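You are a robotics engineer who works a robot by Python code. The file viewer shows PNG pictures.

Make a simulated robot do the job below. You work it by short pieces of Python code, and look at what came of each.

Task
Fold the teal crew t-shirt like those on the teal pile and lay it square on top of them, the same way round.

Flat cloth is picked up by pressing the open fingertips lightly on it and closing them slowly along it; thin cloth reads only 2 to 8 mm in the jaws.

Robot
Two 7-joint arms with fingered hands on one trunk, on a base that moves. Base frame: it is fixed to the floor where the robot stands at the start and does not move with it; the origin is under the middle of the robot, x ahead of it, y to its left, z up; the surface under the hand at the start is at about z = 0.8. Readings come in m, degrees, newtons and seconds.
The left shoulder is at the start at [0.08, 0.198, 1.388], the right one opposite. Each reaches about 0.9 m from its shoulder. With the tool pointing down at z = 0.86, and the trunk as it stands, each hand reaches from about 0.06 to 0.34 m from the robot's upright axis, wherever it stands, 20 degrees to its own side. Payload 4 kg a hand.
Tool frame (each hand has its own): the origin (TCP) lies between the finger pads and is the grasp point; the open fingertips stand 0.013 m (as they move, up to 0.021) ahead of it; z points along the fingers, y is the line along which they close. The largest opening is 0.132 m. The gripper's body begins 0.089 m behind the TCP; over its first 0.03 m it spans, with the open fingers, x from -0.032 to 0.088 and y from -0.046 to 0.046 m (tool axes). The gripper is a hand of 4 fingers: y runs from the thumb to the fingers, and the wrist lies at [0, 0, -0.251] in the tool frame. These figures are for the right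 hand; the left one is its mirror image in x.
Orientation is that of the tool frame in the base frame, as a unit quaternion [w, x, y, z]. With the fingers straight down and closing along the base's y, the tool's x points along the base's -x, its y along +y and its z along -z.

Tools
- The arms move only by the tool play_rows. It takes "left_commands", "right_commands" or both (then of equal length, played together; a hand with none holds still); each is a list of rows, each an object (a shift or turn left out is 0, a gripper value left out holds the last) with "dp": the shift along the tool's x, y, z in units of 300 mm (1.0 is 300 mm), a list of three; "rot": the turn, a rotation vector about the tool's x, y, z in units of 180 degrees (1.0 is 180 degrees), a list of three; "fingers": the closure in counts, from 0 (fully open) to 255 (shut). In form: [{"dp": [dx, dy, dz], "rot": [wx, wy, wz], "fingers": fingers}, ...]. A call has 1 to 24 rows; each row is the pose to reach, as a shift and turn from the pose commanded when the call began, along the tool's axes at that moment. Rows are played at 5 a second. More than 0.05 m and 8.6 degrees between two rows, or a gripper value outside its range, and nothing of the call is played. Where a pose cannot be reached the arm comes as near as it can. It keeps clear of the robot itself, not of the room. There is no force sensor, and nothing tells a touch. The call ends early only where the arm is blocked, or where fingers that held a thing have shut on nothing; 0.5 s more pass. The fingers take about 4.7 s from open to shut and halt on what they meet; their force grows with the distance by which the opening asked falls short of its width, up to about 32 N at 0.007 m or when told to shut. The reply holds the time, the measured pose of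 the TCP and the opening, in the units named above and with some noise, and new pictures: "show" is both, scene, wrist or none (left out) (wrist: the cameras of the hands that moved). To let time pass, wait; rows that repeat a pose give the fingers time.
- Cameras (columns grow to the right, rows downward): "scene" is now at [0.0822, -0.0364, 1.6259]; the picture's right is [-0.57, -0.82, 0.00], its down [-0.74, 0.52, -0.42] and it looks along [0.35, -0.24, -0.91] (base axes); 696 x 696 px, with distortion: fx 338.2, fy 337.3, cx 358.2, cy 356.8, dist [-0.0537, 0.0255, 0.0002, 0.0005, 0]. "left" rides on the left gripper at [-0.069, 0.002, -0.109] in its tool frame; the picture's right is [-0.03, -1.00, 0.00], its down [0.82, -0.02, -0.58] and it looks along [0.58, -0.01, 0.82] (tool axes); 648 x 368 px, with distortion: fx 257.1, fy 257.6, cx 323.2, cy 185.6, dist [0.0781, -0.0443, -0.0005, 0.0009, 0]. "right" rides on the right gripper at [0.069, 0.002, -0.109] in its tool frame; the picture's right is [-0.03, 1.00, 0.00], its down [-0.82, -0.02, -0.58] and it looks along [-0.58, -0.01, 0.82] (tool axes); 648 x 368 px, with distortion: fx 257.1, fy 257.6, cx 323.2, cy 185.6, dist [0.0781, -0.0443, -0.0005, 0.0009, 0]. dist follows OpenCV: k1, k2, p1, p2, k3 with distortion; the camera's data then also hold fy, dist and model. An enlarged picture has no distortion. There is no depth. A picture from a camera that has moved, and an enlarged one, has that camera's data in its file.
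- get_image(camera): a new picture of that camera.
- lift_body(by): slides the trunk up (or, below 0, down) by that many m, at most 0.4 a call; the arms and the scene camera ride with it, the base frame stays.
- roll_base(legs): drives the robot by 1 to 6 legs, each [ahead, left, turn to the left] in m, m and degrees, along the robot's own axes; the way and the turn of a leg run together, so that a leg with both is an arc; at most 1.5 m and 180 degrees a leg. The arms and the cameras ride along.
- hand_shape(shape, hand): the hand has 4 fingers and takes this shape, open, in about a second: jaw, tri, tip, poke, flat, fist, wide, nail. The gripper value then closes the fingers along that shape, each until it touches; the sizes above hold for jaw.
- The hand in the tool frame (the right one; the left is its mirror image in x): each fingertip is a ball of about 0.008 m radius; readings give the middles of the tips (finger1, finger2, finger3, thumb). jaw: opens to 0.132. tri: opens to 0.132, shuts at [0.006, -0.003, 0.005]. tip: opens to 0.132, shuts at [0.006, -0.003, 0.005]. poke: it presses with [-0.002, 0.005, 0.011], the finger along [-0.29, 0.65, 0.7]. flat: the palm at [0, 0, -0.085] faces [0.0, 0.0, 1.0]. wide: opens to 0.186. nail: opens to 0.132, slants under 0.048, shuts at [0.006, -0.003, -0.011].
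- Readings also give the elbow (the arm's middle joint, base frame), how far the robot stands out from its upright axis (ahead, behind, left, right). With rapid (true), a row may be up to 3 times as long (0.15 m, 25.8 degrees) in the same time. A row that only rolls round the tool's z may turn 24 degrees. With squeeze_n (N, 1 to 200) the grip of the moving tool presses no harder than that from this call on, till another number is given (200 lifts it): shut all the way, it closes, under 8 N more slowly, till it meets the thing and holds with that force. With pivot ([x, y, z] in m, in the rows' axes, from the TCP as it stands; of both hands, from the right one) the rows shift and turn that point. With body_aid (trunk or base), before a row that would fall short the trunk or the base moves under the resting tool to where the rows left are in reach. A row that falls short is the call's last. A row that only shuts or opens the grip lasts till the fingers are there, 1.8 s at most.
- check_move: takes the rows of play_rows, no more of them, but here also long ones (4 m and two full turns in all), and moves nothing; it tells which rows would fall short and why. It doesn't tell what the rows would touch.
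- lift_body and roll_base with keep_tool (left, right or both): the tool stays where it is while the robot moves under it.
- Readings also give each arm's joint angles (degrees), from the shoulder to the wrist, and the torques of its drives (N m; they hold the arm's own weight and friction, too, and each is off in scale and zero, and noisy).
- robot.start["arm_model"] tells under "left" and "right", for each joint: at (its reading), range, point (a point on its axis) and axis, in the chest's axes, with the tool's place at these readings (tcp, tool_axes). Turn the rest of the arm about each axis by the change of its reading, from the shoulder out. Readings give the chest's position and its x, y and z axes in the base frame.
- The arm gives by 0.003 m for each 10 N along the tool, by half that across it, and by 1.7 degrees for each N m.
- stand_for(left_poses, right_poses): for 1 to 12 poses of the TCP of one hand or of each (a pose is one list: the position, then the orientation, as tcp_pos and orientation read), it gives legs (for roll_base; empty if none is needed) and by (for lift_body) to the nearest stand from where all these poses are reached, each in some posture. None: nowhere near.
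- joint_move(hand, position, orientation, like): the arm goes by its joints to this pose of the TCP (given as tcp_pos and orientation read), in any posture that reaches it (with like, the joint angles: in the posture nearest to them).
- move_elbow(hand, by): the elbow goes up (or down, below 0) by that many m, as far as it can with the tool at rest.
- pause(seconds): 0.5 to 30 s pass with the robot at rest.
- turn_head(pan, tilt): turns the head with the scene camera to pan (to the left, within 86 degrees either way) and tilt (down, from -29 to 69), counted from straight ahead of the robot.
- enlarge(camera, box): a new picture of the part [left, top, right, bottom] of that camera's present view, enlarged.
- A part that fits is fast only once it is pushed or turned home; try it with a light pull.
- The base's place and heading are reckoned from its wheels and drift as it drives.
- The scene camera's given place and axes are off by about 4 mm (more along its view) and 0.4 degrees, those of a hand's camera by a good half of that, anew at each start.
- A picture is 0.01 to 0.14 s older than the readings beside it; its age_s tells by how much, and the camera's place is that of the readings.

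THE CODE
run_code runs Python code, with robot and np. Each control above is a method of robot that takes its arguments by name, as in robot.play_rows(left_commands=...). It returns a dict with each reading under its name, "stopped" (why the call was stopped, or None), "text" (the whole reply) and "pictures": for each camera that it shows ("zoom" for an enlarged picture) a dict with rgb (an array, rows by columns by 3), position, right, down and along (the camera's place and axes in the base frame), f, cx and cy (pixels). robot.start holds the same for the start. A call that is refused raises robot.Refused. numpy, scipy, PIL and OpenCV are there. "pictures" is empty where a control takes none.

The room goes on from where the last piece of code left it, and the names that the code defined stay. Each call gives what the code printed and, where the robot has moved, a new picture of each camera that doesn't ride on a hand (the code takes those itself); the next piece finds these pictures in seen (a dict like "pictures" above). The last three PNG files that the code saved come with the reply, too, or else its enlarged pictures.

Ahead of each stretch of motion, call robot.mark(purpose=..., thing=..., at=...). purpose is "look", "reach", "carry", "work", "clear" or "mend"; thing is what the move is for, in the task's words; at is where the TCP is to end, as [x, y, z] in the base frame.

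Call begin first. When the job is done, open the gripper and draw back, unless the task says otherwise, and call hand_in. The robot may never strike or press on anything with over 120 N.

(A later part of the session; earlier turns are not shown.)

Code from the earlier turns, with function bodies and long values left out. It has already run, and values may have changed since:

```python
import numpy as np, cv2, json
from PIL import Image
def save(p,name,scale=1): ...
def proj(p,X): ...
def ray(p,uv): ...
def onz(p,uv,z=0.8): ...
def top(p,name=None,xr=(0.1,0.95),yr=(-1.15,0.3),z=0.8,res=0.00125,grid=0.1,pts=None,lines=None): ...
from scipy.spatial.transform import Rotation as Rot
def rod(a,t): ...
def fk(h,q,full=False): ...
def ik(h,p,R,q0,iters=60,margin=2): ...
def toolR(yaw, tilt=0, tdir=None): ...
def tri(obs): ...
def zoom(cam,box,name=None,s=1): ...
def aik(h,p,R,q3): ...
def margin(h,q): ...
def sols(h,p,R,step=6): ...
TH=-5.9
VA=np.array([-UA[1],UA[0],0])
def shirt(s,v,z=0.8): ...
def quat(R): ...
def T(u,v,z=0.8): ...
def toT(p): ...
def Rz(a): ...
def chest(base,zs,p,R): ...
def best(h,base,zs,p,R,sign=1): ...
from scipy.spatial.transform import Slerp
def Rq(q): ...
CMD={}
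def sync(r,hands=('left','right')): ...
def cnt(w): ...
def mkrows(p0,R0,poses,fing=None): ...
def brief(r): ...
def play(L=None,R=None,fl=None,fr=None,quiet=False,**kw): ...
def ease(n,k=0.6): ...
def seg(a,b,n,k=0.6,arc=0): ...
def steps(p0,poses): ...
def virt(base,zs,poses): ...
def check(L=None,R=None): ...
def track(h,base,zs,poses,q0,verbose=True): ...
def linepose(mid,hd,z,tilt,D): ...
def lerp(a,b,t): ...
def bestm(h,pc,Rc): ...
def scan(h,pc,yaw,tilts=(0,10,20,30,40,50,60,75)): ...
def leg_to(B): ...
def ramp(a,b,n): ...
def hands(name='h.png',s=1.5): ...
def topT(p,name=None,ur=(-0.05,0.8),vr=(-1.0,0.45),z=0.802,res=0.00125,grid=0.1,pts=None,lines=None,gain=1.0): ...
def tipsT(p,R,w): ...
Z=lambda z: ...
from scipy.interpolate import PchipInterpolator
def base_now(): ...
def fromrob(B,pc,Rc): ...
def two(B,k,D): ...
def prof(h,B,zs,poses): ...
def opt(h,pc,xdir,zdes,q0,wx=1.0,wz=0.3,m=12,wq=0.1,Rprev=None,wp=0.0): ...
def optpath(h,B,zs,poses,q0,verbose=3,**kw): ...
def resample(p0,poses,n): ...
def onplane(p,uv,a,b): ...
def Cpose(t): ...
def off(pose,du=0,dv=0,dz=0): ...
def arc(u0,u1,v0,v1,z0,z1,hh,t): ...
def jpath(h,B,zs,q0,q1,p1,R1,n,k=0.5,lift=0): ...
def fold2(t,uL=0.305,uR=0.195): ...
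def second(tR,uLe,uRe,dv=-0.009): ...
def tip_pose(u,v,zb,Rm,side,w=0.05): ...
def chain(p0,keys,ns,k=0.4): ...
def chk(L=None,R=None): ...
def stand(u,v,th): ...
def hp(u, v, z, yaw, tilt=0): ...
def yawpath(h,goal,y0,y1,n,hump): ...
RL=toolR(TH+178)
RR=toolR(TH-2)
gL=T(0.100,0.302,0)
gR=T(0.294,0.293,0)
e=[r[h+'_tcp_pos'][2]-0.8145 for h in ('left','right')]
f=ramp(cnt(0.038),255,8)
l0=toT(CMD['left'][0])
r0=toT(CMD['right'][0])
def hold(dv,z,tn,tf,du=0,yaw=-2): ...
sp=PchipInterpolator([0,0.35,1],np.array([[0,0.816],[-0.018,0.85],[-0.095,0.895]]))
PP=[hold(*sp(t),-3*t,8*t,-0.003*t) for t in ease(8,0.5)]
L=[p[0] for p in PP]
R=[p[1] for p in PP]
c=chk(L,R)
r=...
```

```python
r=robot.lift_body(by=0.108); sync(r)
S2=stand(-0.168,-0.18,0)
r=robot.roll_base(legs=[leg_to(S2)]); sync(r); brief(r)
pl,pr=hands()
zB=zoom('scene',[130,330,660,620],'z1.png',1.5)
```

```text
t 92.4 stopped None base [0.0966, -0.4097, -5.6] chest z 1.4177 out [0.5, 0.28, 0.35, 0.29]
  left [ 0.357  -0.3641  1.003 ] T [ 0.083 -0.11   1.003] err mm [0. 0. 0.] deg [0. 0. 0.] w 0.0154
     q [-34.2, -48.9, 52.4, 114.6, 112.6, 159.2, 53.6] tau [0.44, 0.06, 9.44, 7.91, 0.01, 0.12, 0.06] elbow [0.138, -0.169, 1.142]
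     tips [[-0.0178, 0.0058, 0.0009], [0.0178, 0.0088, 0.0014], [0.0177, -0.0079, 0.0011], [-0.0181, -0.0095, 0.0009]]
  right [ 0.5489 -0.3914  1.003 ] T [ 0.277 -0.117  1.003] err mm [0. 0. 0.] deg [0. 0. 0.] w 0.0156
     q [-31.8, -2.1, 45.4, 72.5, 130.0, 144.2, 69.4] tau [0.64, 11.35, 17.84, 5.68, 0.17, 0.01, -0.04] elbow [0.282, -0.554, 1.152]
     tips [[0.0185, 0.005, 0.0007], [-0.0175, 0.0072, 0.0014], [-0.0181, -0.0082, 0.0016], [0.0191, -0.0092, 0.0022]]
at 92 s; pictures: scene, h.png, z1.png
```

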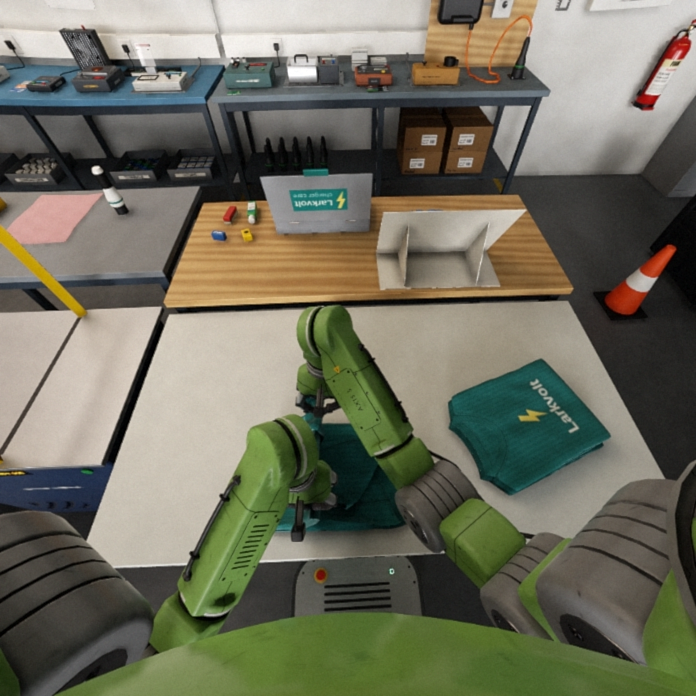

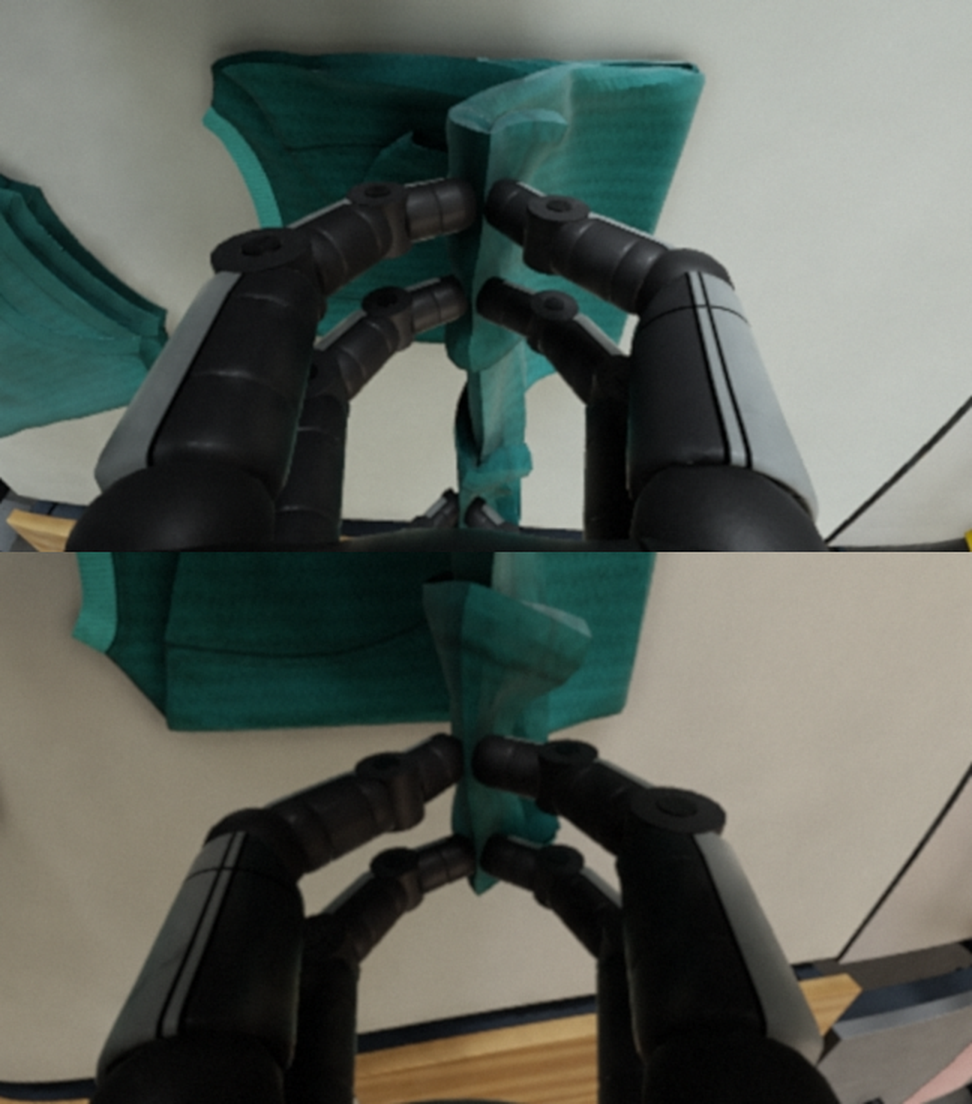

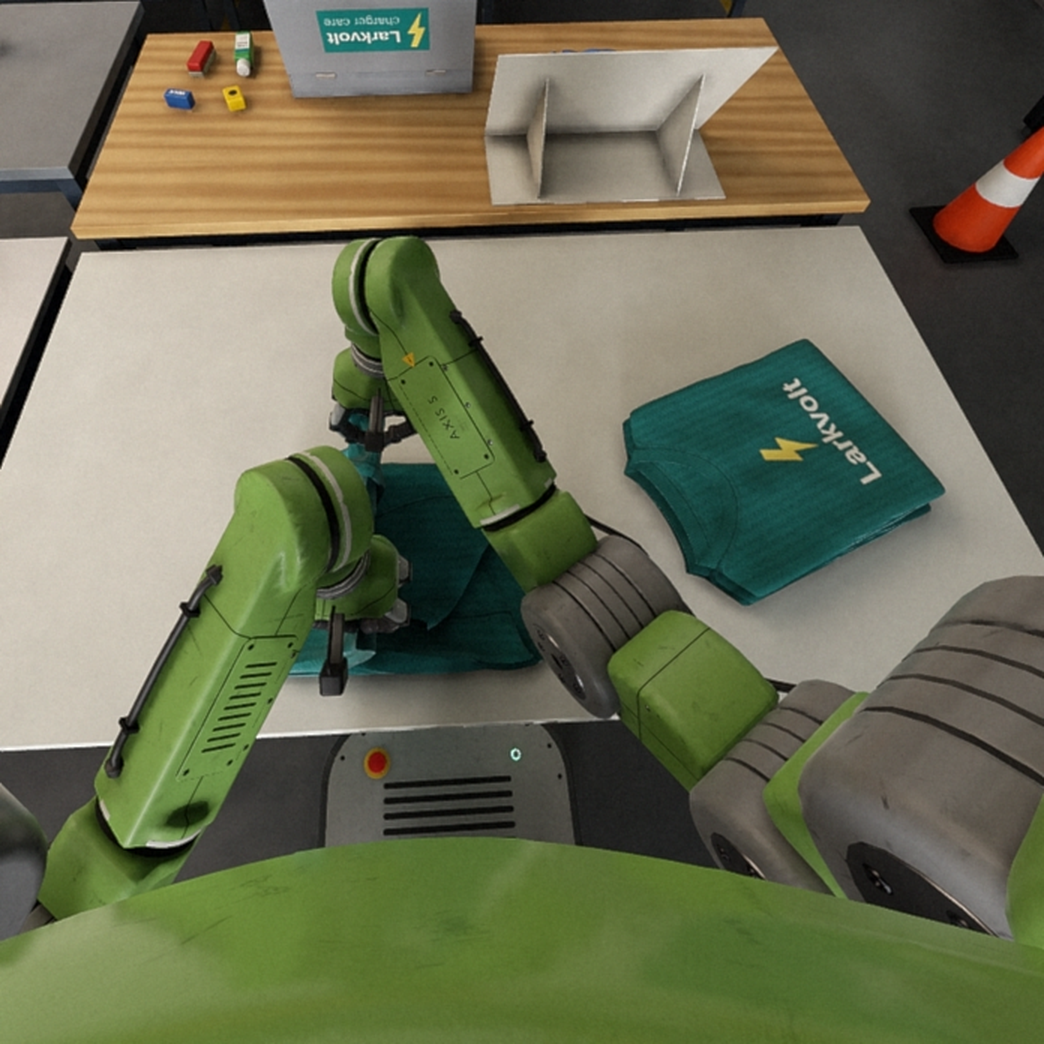

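```python
Zp2=zoom('scene',[435,340,625,510],'z1.png',1.5)
topT(Zp2,'t2.png',ur=(0.02,0.55),vr=(-0.93,-0.38),z=0.853,res=0.0006,grid=0.05,gain=1.3)
a=topT(pl,None,(0.0,0.36),(-0.42,0.12),z=0.81,res=0.0006,grid=0.05)
b=topT(pr,None,(0.2,0.36),(-0.42,0.12),z=0.81,res=0.0006,grid=0.05,gain=1.5)
Image.fromarray(np.vstack([np.array(b),np.array(a)])).save('t1.png')
```

```text
at 92 s; pictures: z1.png, t2.png, t1.png
```

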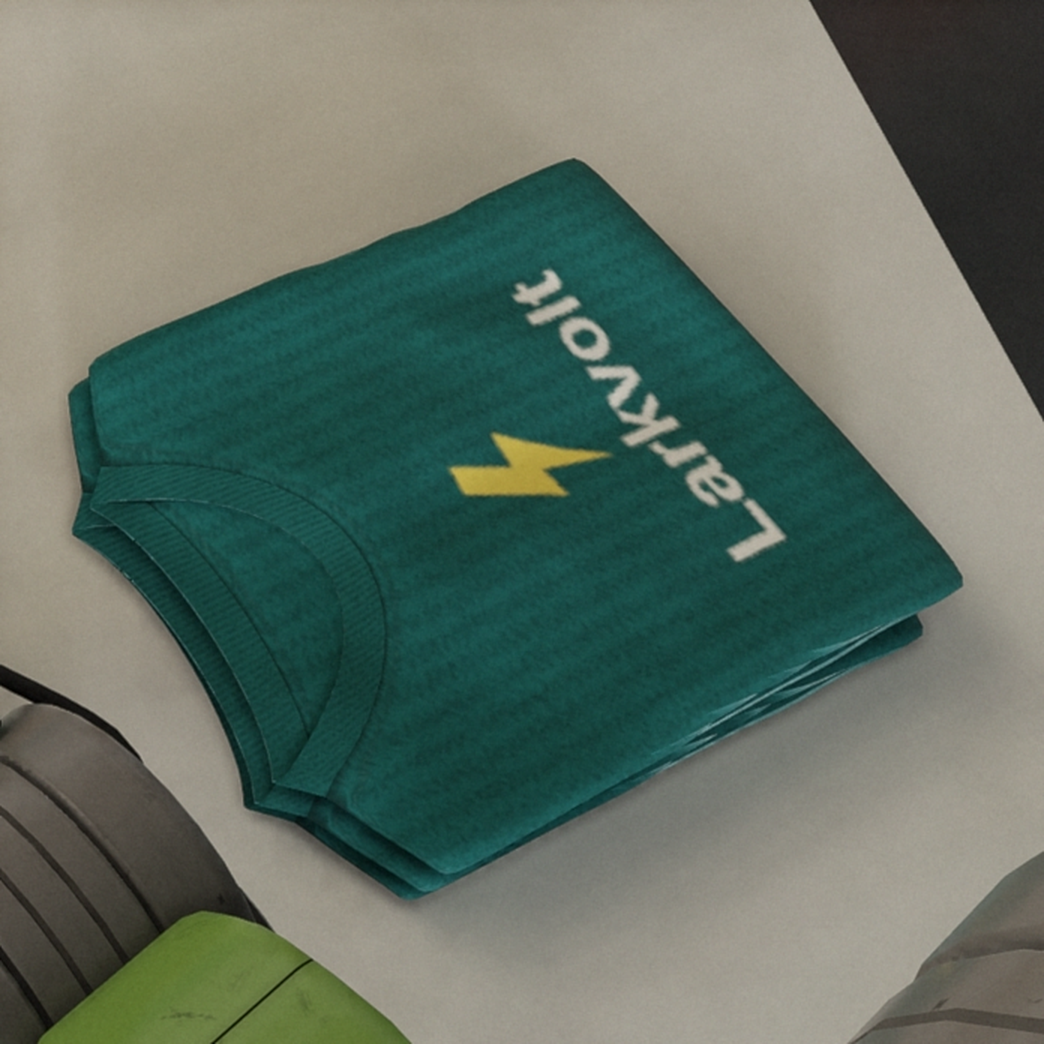

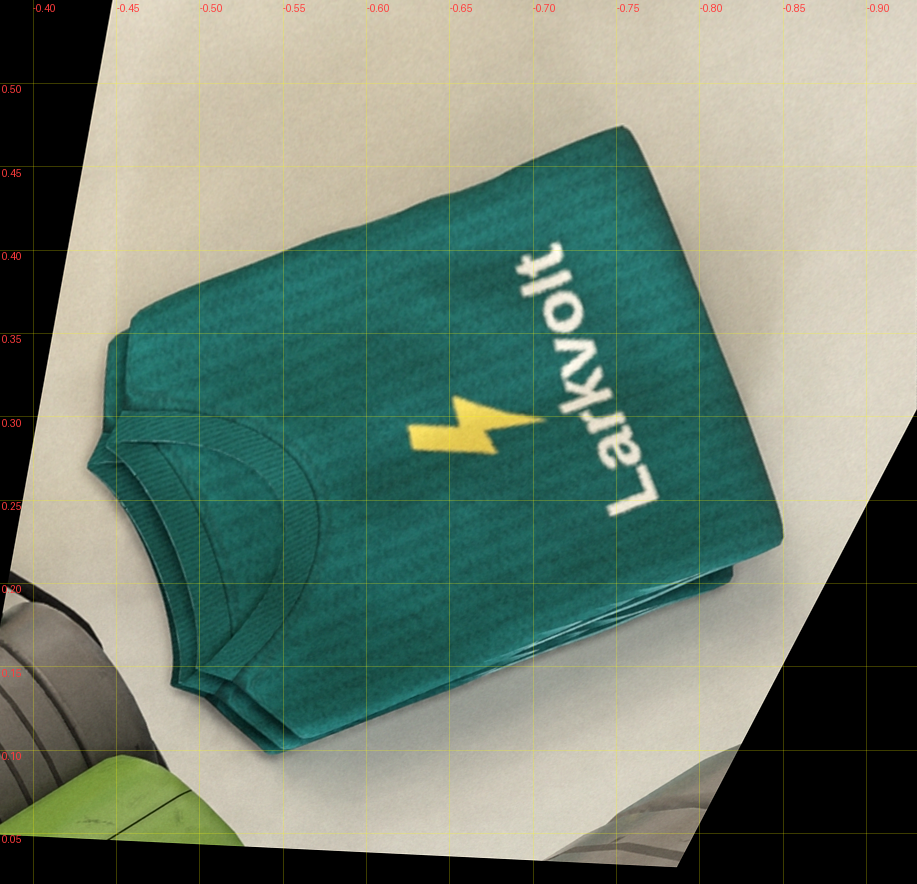

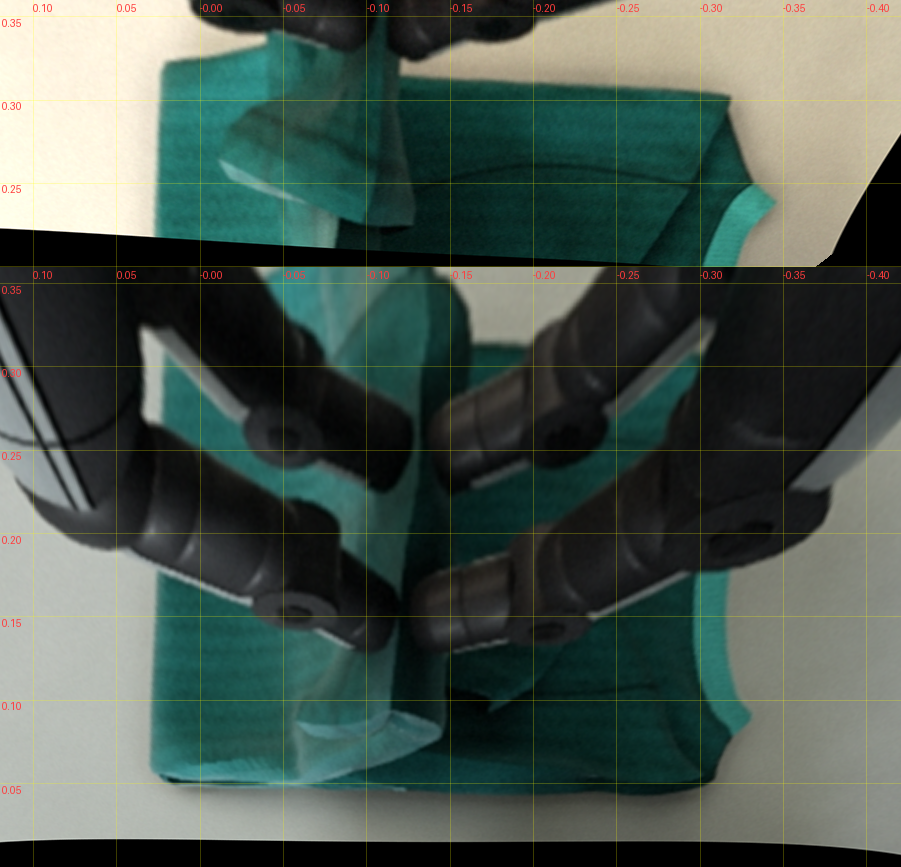

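```python
l0=toT(CMD['left'][0]); r0=toT(CMD['right'][0]); print(l0,r0)
sp=PchipInterpolator([0,0.3,0.65,0.88,1],np.array([[0,1.003],[-0.055,0.985],[-0.105,0.922],[-0.129,0.872],[-0.137,0.846]]))
def mk(tn,tf):
    L=[];R=[]
    for t in ease(12,0.7):
        dv,z=sp(t)
        L.append(hp(l0[0]+(0.078-l0[0])*t,l0[1]+dv,z,178.4+0.6*t,-3+(tn+3)*t)); R.append(hp(r0[0]+(0.272-r0[0])*t,r0[1]+dv+0.003*t,z,-1.6+0.6*t,8+(tf-8)*t))
    return L,R
for tn,tf in [(-8,8),(-12,8),(-12,12),(-16,10),(-16,14),(-20,8)]:
    L,R=mk(tn,tf); print(tn,tf,chk(L+[off(L[-1],0,-0.03,-0.005),off(L[-1],0,-0.065,-0.005)],R+[off(R[-1],0,-0.03,-0.01),off(R[-1],0,-0.065,-0.01)])[:170])
```

```text
[ 0.0831 -0.1097  1.003 ] [ 0.2768 -0.1171  1.003 ]
-8 8 every row is in reach
-12 8 every row is in reach
-12 12 every row is in reach
-16 10 every row is in reach
-16 14 every row is in reach
-20 8 every row is in reach
at 92 s; pictures: scene
```

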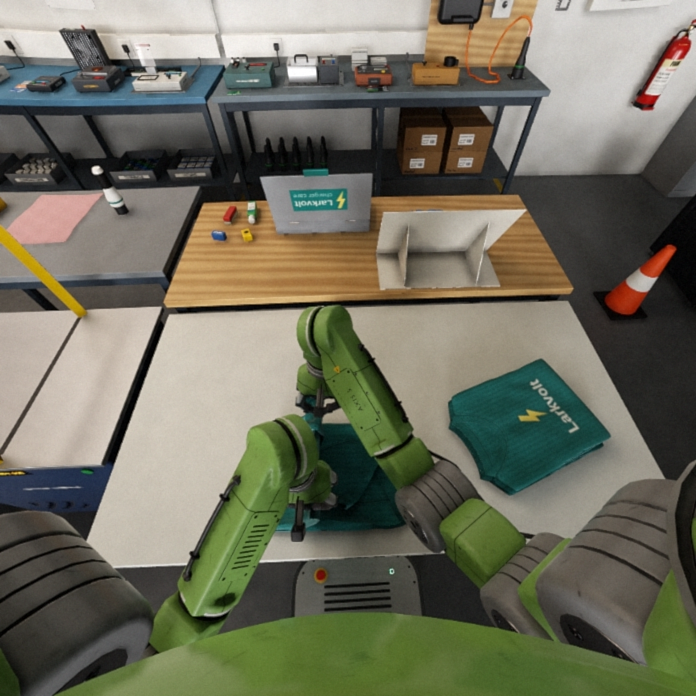

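```python
okc=None
for tn,tf in [(-15,-5),(-12,0),(-16,0),(-12,4),(-12,8)]:
    L,R=mk(tn,tf); c=chk(L+[off(L[-1],0,-0.03,-0.005),off(L[-1],0,-0.065,-0.005)],R+[off(R[-1],0,-0.03,-0.01),off(R[-1],0,-0.065,-0.01)]); print(tn,tf,c[:170])
    if c.startswith('every') and okc is None: okc=(tn,tf)
L,R=mk(*okc); print(okc,steps(CMD['left'],L),steps(CMD['right'],R))
r=play(L,R); pl,pr=hands()
a=topT(pl,None,(0.0,0.36),(-0.42,0.12),z=0.818,res=0.0006,grid=0.05)
b=topT(pr,None,(0.2,0.36),(-0.42,0.12),z=0.818,res=0.0006,grid=0.05,gain=1.5)
Image.fromarray(np.vstack([np.array(b),np.array(a)])).save('t1.png')
zB=zoom('scene',[230,380,470,560],'z1.png',1.4)
```

```text
-15 -5 every row is in reach
-12 0 every row is in reach
-16 0 every row is in reach
-12 4 every row is in reach
-12 8 every row is in reach
(-15, -5) (np.float64(0.0278), np.float64(1.34)) (np.float64(0.0276), np.float64(1.45))
t 95.2 stopped None base [0.0965, -0.4097, -5.6] chest z 1.4177 out [0.49, 0.28, 0.33, 0.29]
  left [ 0.3376 -0.4988  0.8455] T [ 0.078 -0.246  0.846] err mm [-0.3  1.1 -0.5] deg [ 0.2  0.1 -0.1] w 0.0141
     q [-50.3, -22.1, 15.1, 103.3, 157.7, 102.8, 107.0] tau [0.71, 1.89, 8.84, 9.15, 0.51, -0.04, 0.01] elbow [0.172, -0.181, 1.0911]
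     tips [[-0.0178, 0.0058, 0.0009], [0.0181, 0.009, 0.0026], [0.0178, -0.0087, 0.002], [-0.0181, -0.0095, 0.0009]]
  right [ 0.5307 -0.5234  0.8459] T [ 0.272 -0.25   0.846] err mm [ 0.3  0.8 -0.1] deg [-0.2  0.3 -0.3] w 0.0152
     q [-22.4, -5.8, 28.9, 71.0, 135.1, 118.8, 73.3] tau [0.18, 9.22, 15.18, 5.46, -0.13, 0.09, -0.04] elbow [0.239, -0.59, 1.111]
     tips [[0.0185, 0.005, 0.0007], [-0.0175, 0.0072, 0.0014], [-0.0181, -0.0082, 0.0016], [0.0191, -0.0092, 0.0022]]
at 96 s; pictures: scene, h.png, t1.png, z1.png
```

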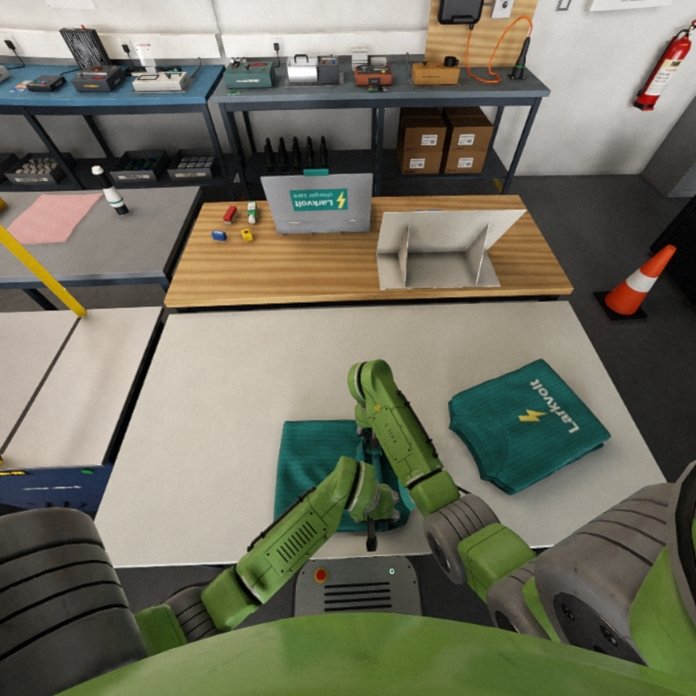

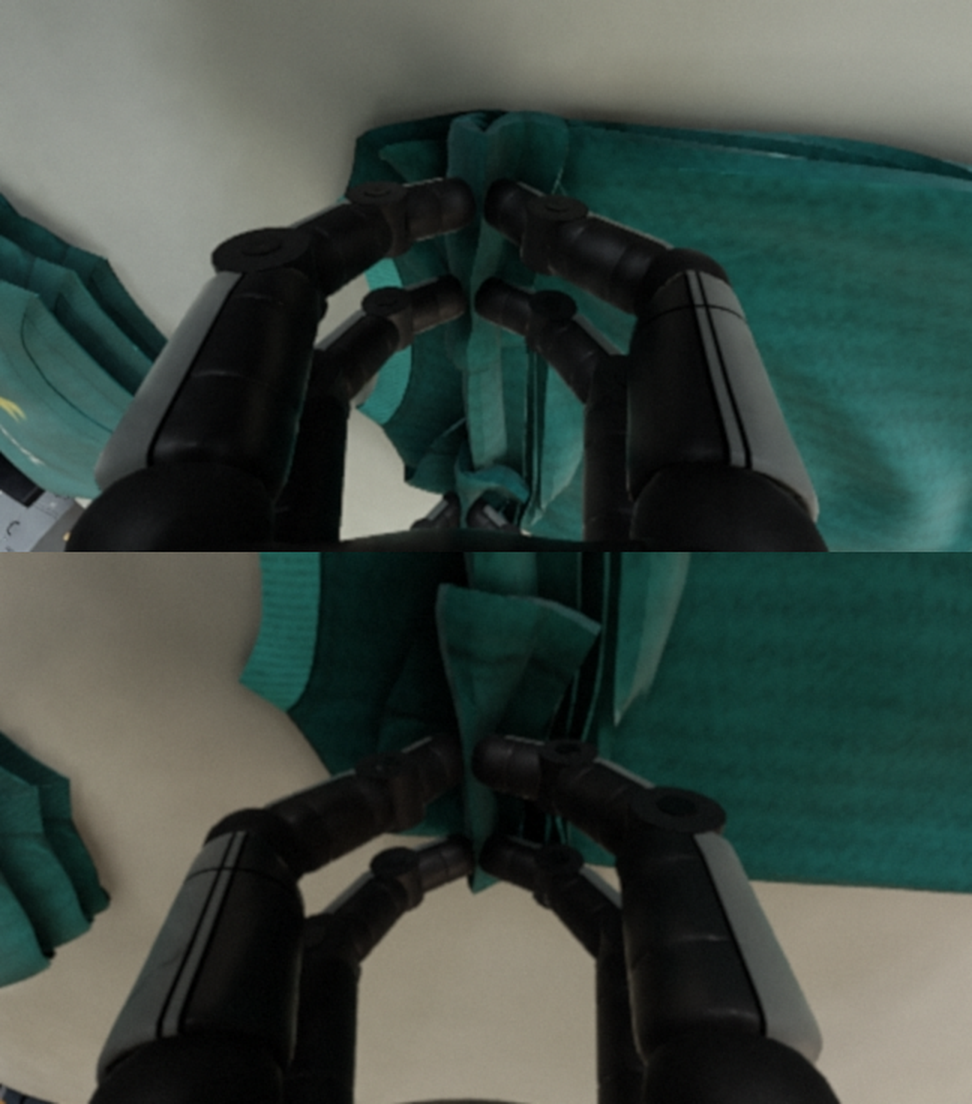

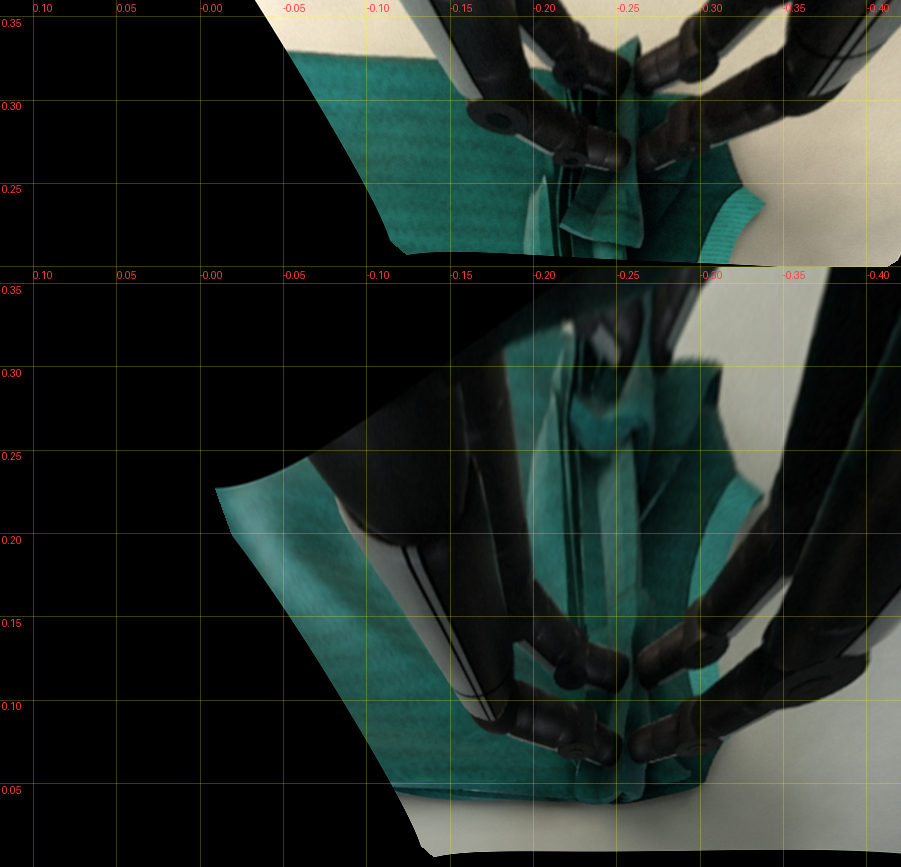

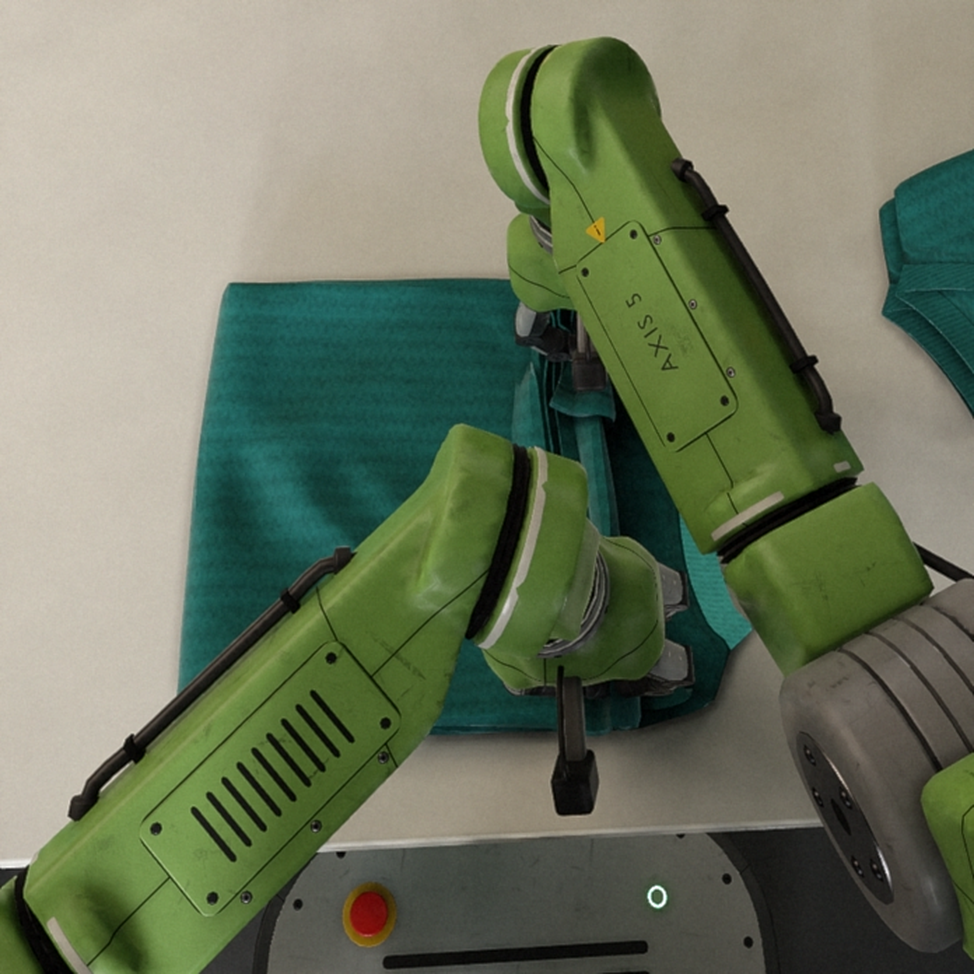

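```python
def bright(p,name,g=2.2,s=1.6):
    im=np.clip(p['rgb'].astype(float)*g,0,255).astype(np.uint8)
    Image.fromarray(im).resize((int(im.shape[1]*s),int(im.shape[0]*s)),Image.LANCZOS).save(name)
ZR=zoom('right',[270,0,510,240]); bright(ZR,'z1.png',2.8,1.9)
ZL=zoom('left',[280,60,480,368]); bright(ZL,'z2.png',2.0,1.9)
topT(zB,'t2.png',ur=(0.0,0.38),vr=(-0.4,0.1),z=0.82,res=0.0005,grid=0.05,gain=1.3);
```

```text
at 101 s; pictures: z1.png, z2.png, t2.png
```

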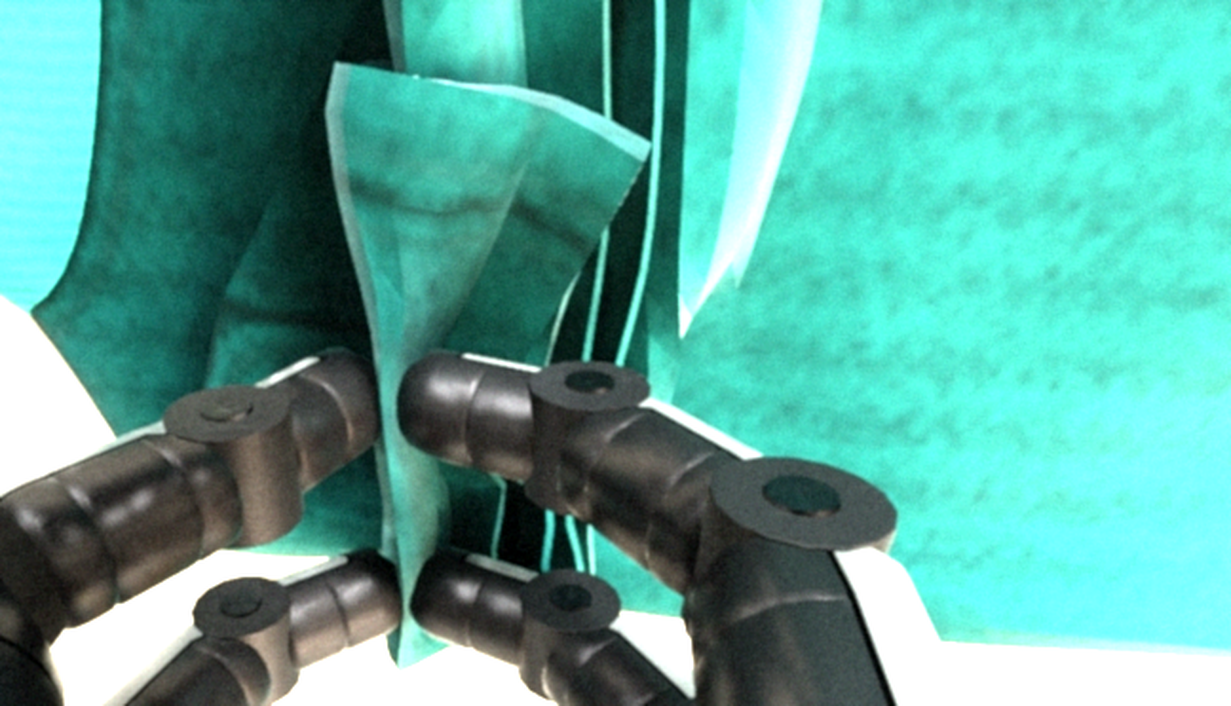

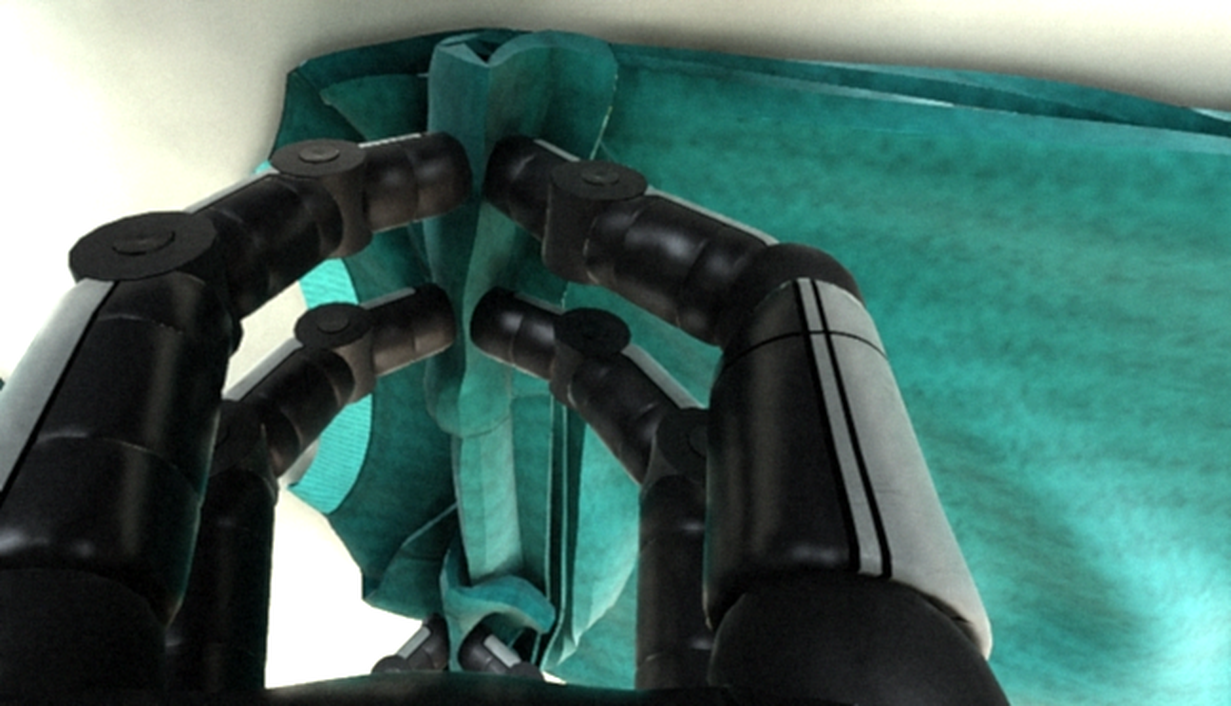

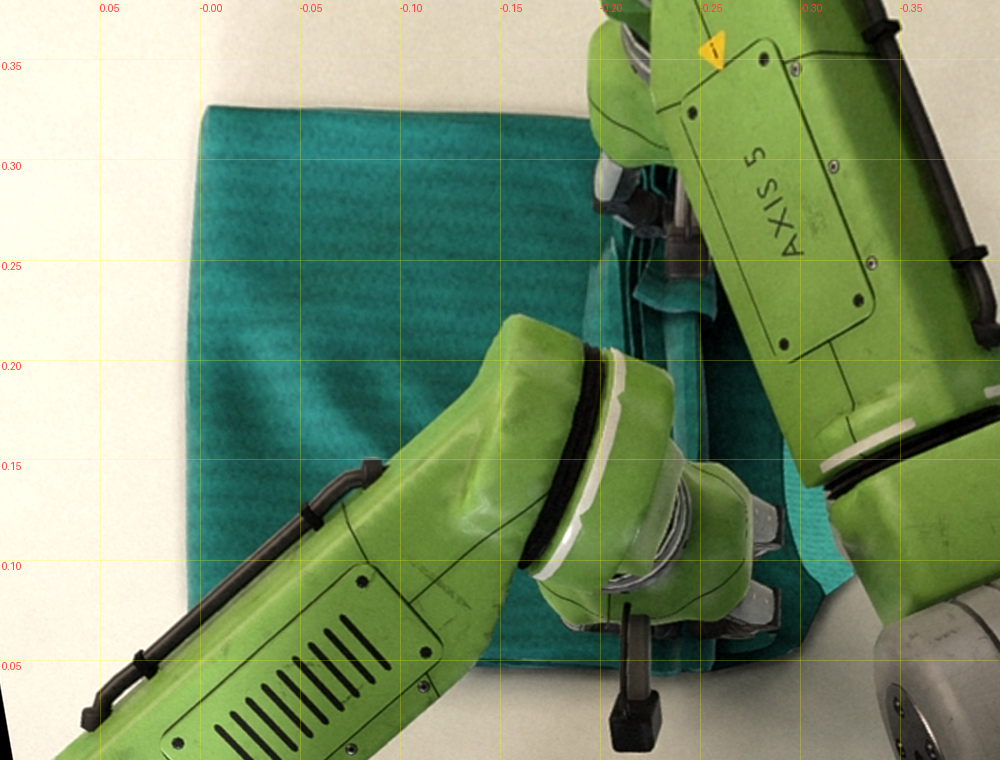

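```python
RLs=hp(0,0,0,179,-14)[1]; RRs=hp(0,0,0,-1,-8)[1]
sL=int(np.sign(RLs[:,1]@VA)); sR=int(np.sign(RRs[:,1]@VA)); print(sL,sR)
w=0.045
L=chain(CMD['left'],[tip_pose(0.083,-0.200,0.832,RLs,sL,w),tip_pose(0.086,-0.208,0.826,RLs,sL,w),tip_pose(0.088,-0.302,0.826,RLs,sL,w)],[7,1,10])
R=chain(CMD['right'],[tip_pose(0.268,-0.198,0.833,RRs,sR,w),tip_pose(0.264,-0.206,0.826,RRs,sR,w),tip_pose(0.260,-0.305,0.826,RRs,sR,w)],[7,1,10])
f=[cnt(x) for x in (0.018,0.024,0.030,0.036,0.041,0.045)]+[cnt(w)]*12
c=chk(L,R); print(steps(CMD['left'],L),steps(CMD['right'],R),c)
if c.startswith('every'):
    robot.mark(purpose='work',thing='teal crew t-shirt: let go and stroke the hem flat',at=[float(x) for x in R[-1][0]])
    r=play(L,R,f,f); pl,pr=hands()
    zB=zoom('scene',[230,380,470,560],'z1.png',1.4)
```

```text
-1 1
(np.float64(0.0112), np.float64(0.17)) (np.float64(0.0118), np.float64(0.51)) left hand would fall short: row 14, 15, 16, 17, 18 (row 14: the arm would meet the other arm; short by 0.014 m and 0.0 degrees; no clear posture reaches the last pose from here; it does with the base 0.0 m ahead and -0.1 to the left; it does with the tool turned by [-12.0, -9.0, 3.0] degrees about the base axes; with body_aid the robot looks for a place from which the rows are in reach)
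at 104 s; pictures: scene
```

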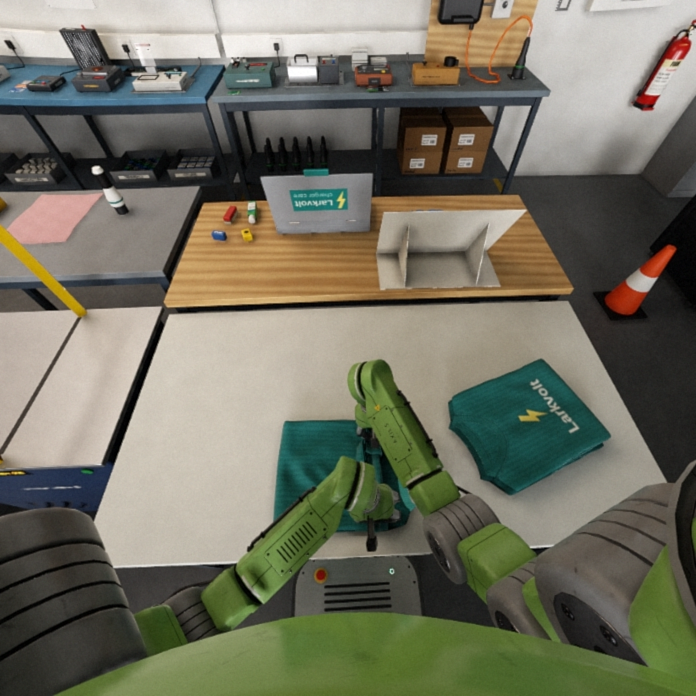

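```python
for tn,tf in [(-15,-4),(-15,-2),(-15,0),(-16,3)]:
    RLs=hp(0,0,0,179,tn)[1]; RRs=hp(0,0,0,-1,tf)[1]
    L=chain(CMD['left'],[tip_pose(0.082,-0.200,0.832,RLs,sL,w),tip_pose(0.084,-0.208,0.826,RLs,sL,w),tip_pose(0.085,-0.302,0.826,RLs,sL,w)],[7,1,10])
    R=chain(CMD['right'],[tip_pose(0.268,-0.198,0.833,RRs,sR,w),tip_pose(0.265,-0.206,0.827,RRs,sR,w),tip_pose(0.263,-0.305,0.826,RRs,sR,w)],[7,1,10])
    c=chk(L,R); print(tn,tf,c[:150])
    if c.startswith('every'): break
if c.startswith('every'):
    robot.mark(purpose='work',thing='teal crew t-shirt: let go and stroke the hem flat',at=[float(x) for x in R[-1][0]])
    r=play(L,R,f,f); pl,pr=hands()
    zB=zoom('scene',[230,380,470,560],'z1.png',1.4)
```

```text
-15 -4 left hand would fall short: row 17, 18 (row 17: the arm would meet the other arm; short by 0.003 m and 0.0 degrees; no clear posture reaches the last 
-15 -2 every row is in reach
t 112.5 stopped None base [0.0965, -0.4097, -5.6] chest z 1.4177 out [0.49, 0.28, 0.3, 0.28]
  left [ 0.3356 -0.583   0.8462] T [ 0.084 -0.33   0.846] err mm [-0.2  0.5 -0.5] deg [ 0.2  0.1 -0.1] w 0.0443
     q [-58.7, -9.3, 14.4, 91.9, 156.3, 101.9, 115.8] tau [0.76, 4.49, 9.86, 9.04, 0.37, -0.05, 0.01] elbow [0.21, -0.242, 1.088]
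     tips [[-0.0182, 0.0302, 0.0055], [0.0185, 0.0311, 0.0069], [0.0182, -0.031, 0.0052], [-0.0193, -0.0313, 0.006]]
  right [ 0.5116 -0.6061  0.84  ] T [ 0.262 -0.335  0.84 ] err mm [-0.6  0.8 -0.1] deg [ 0.  -0.   0.2] w 0.0428
     q [-8.3, -13.4, 30.3, 77.5, 139.2, 116.3, 60.4] tau [0.03, 7.94, 14.4, 5.46, -0.1, 0.01, -0.04] elbow [0.205, -0.611, 1.104]
     tips [[0.0177, 0.0305, 0.0061], [-0.0184, 0.0304, 0.0054], [-0.018, -0.0301, 0.0059], [0.0184, -0.0304, 0.0063]]
at 113 s; pictures: scene, h.png, z1.png
```

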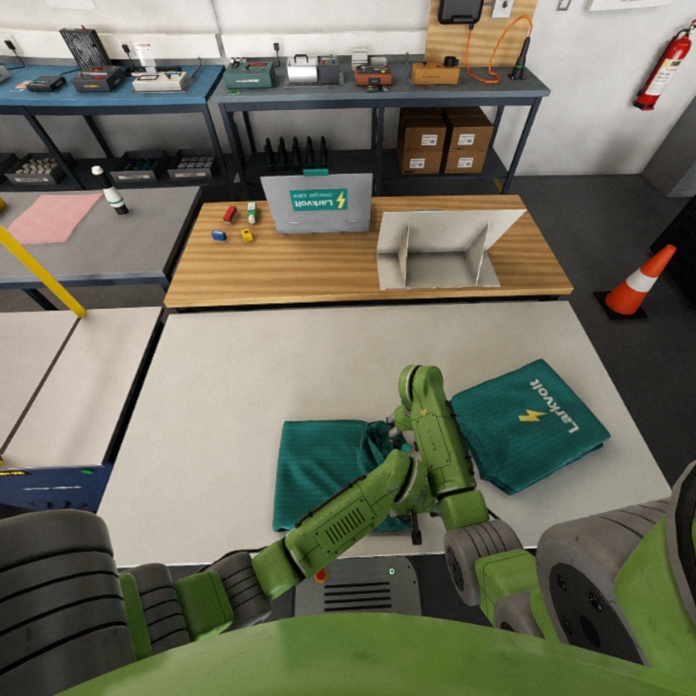

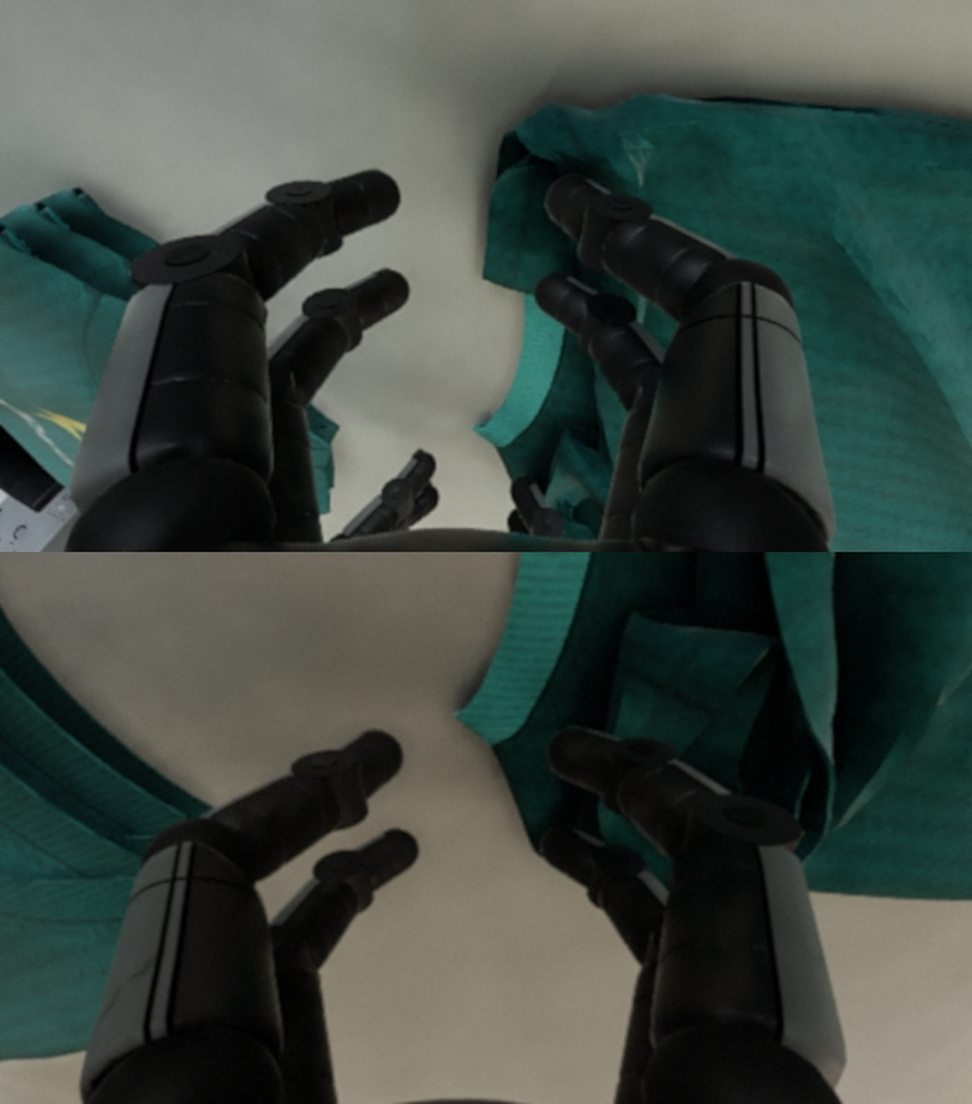

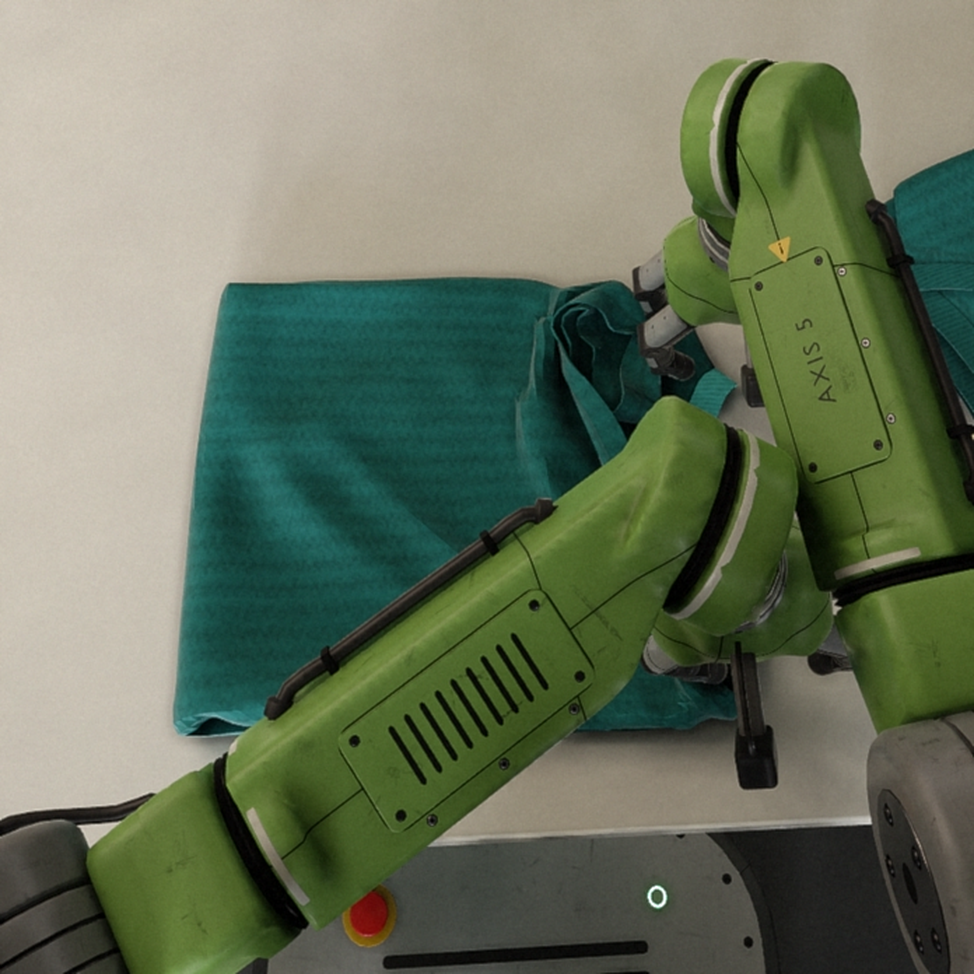

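```python
def spline(p0,keys,ts,n,k=0.6):
    P=[p0]+keys; x=[0]+list(ts); t=np.clip(ease(n,k),0,1)
    pp=PchipInterpolator(x,np.array([p[0] for p in P]))(t); RR=Slerp(x,Rot.from_matrix([p[1] for p in P]))(t).as_matrix()
    return list(zip(pp,RR))
n=15
L=spline(CMD['left'],[hp(0.084,-0.325,0.875,180,-14),hp(0.12,-0.19,0.905,180,-12),hp(0.27,-0.17,0.91,180,-8)],[0.15,0.55,1],n)
R=spline(CMD['right'],[hp(0.262,-0.338,0.87,0,-2),hp(0.22,-0.36,0.90,0,0),hp(0.085,-0.33,0.905,0,0)],[0.15,0.5,1],n)
c=chk(L,R); print(steps(CMD['left'],L),steps(CMD['right'],R),c)
print(chk(L[2::3]+[hp(0.27,-0.28,0.825,180,0)],R[2::3]+[hp(0.08,-0.28,0.825,0,0)]))
if c.startswith('every'):
    robot.mark(purpose='reach',thing='teal crew t-shirt: collar end of the folded shirt',at=[float(x) for x in L[-1][0]])
    r=play(L,R); pl,pr=hands()
    zB=zoom('scene',[260,390,450,560],'z1.png',1.5)
```

```text
(np.float64(0.0401), np.float64(0.73)) (np.float64(0.0217), np.float64(0.49)) every row is in reach
every row is in reach
t 116.3 stopped None base [0.0965, -0.4097, -5.6] chest z 1.4177 out [0.49, 0.28, 0.29, 0.3]
  left [ 0.5372 -0.4426  0.9098] T [ 0.27  -0.169  0.91 ] err mm [ 0.5  0.7 -0.2] deg [-0.2  0.1  0.3] w 0.0443
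     q [-23.1, -3.8, 26.0, 84.1, 141.1, 129.3, 68.4] tau [0.06, 6.22, 11.94, 9.03, 0.11, 0.12, 0.08] elbow [0.274, -0.261, 1.108]
     tips [[-0.0182, 0.0302, 0.0055], [0.0185, 0.0311, 0.0069], [0.0182, -0.031, 0.0052], [-0.0193, -0.0313, 0.006]]
  right [ 0.3352 -0.5833  0.9051] T [ 0.084 -0.33   0.905] err mm [-1.1  0.1  0.1] deg [ 0.2 -0.   0.1] w 0.0428
     q [-15.4, -49.1, 35.8, 113.9, 136.1, 125.3, 61.7] tau [1.22, 0.33, 10.19, 5.44, 0.06, 0.08, -0.08] elbow [0.032, -0.635, 1.136]
     tips [[0.0177, 0.0305, 0.0061], [-0.0184, 0.0304, 0.0054], [-0.018, -0.0301, 0.0059], [0.0184, -0.0304, 0.0063]]
at 116 s; pictures: scene, h.png, z1.png
```

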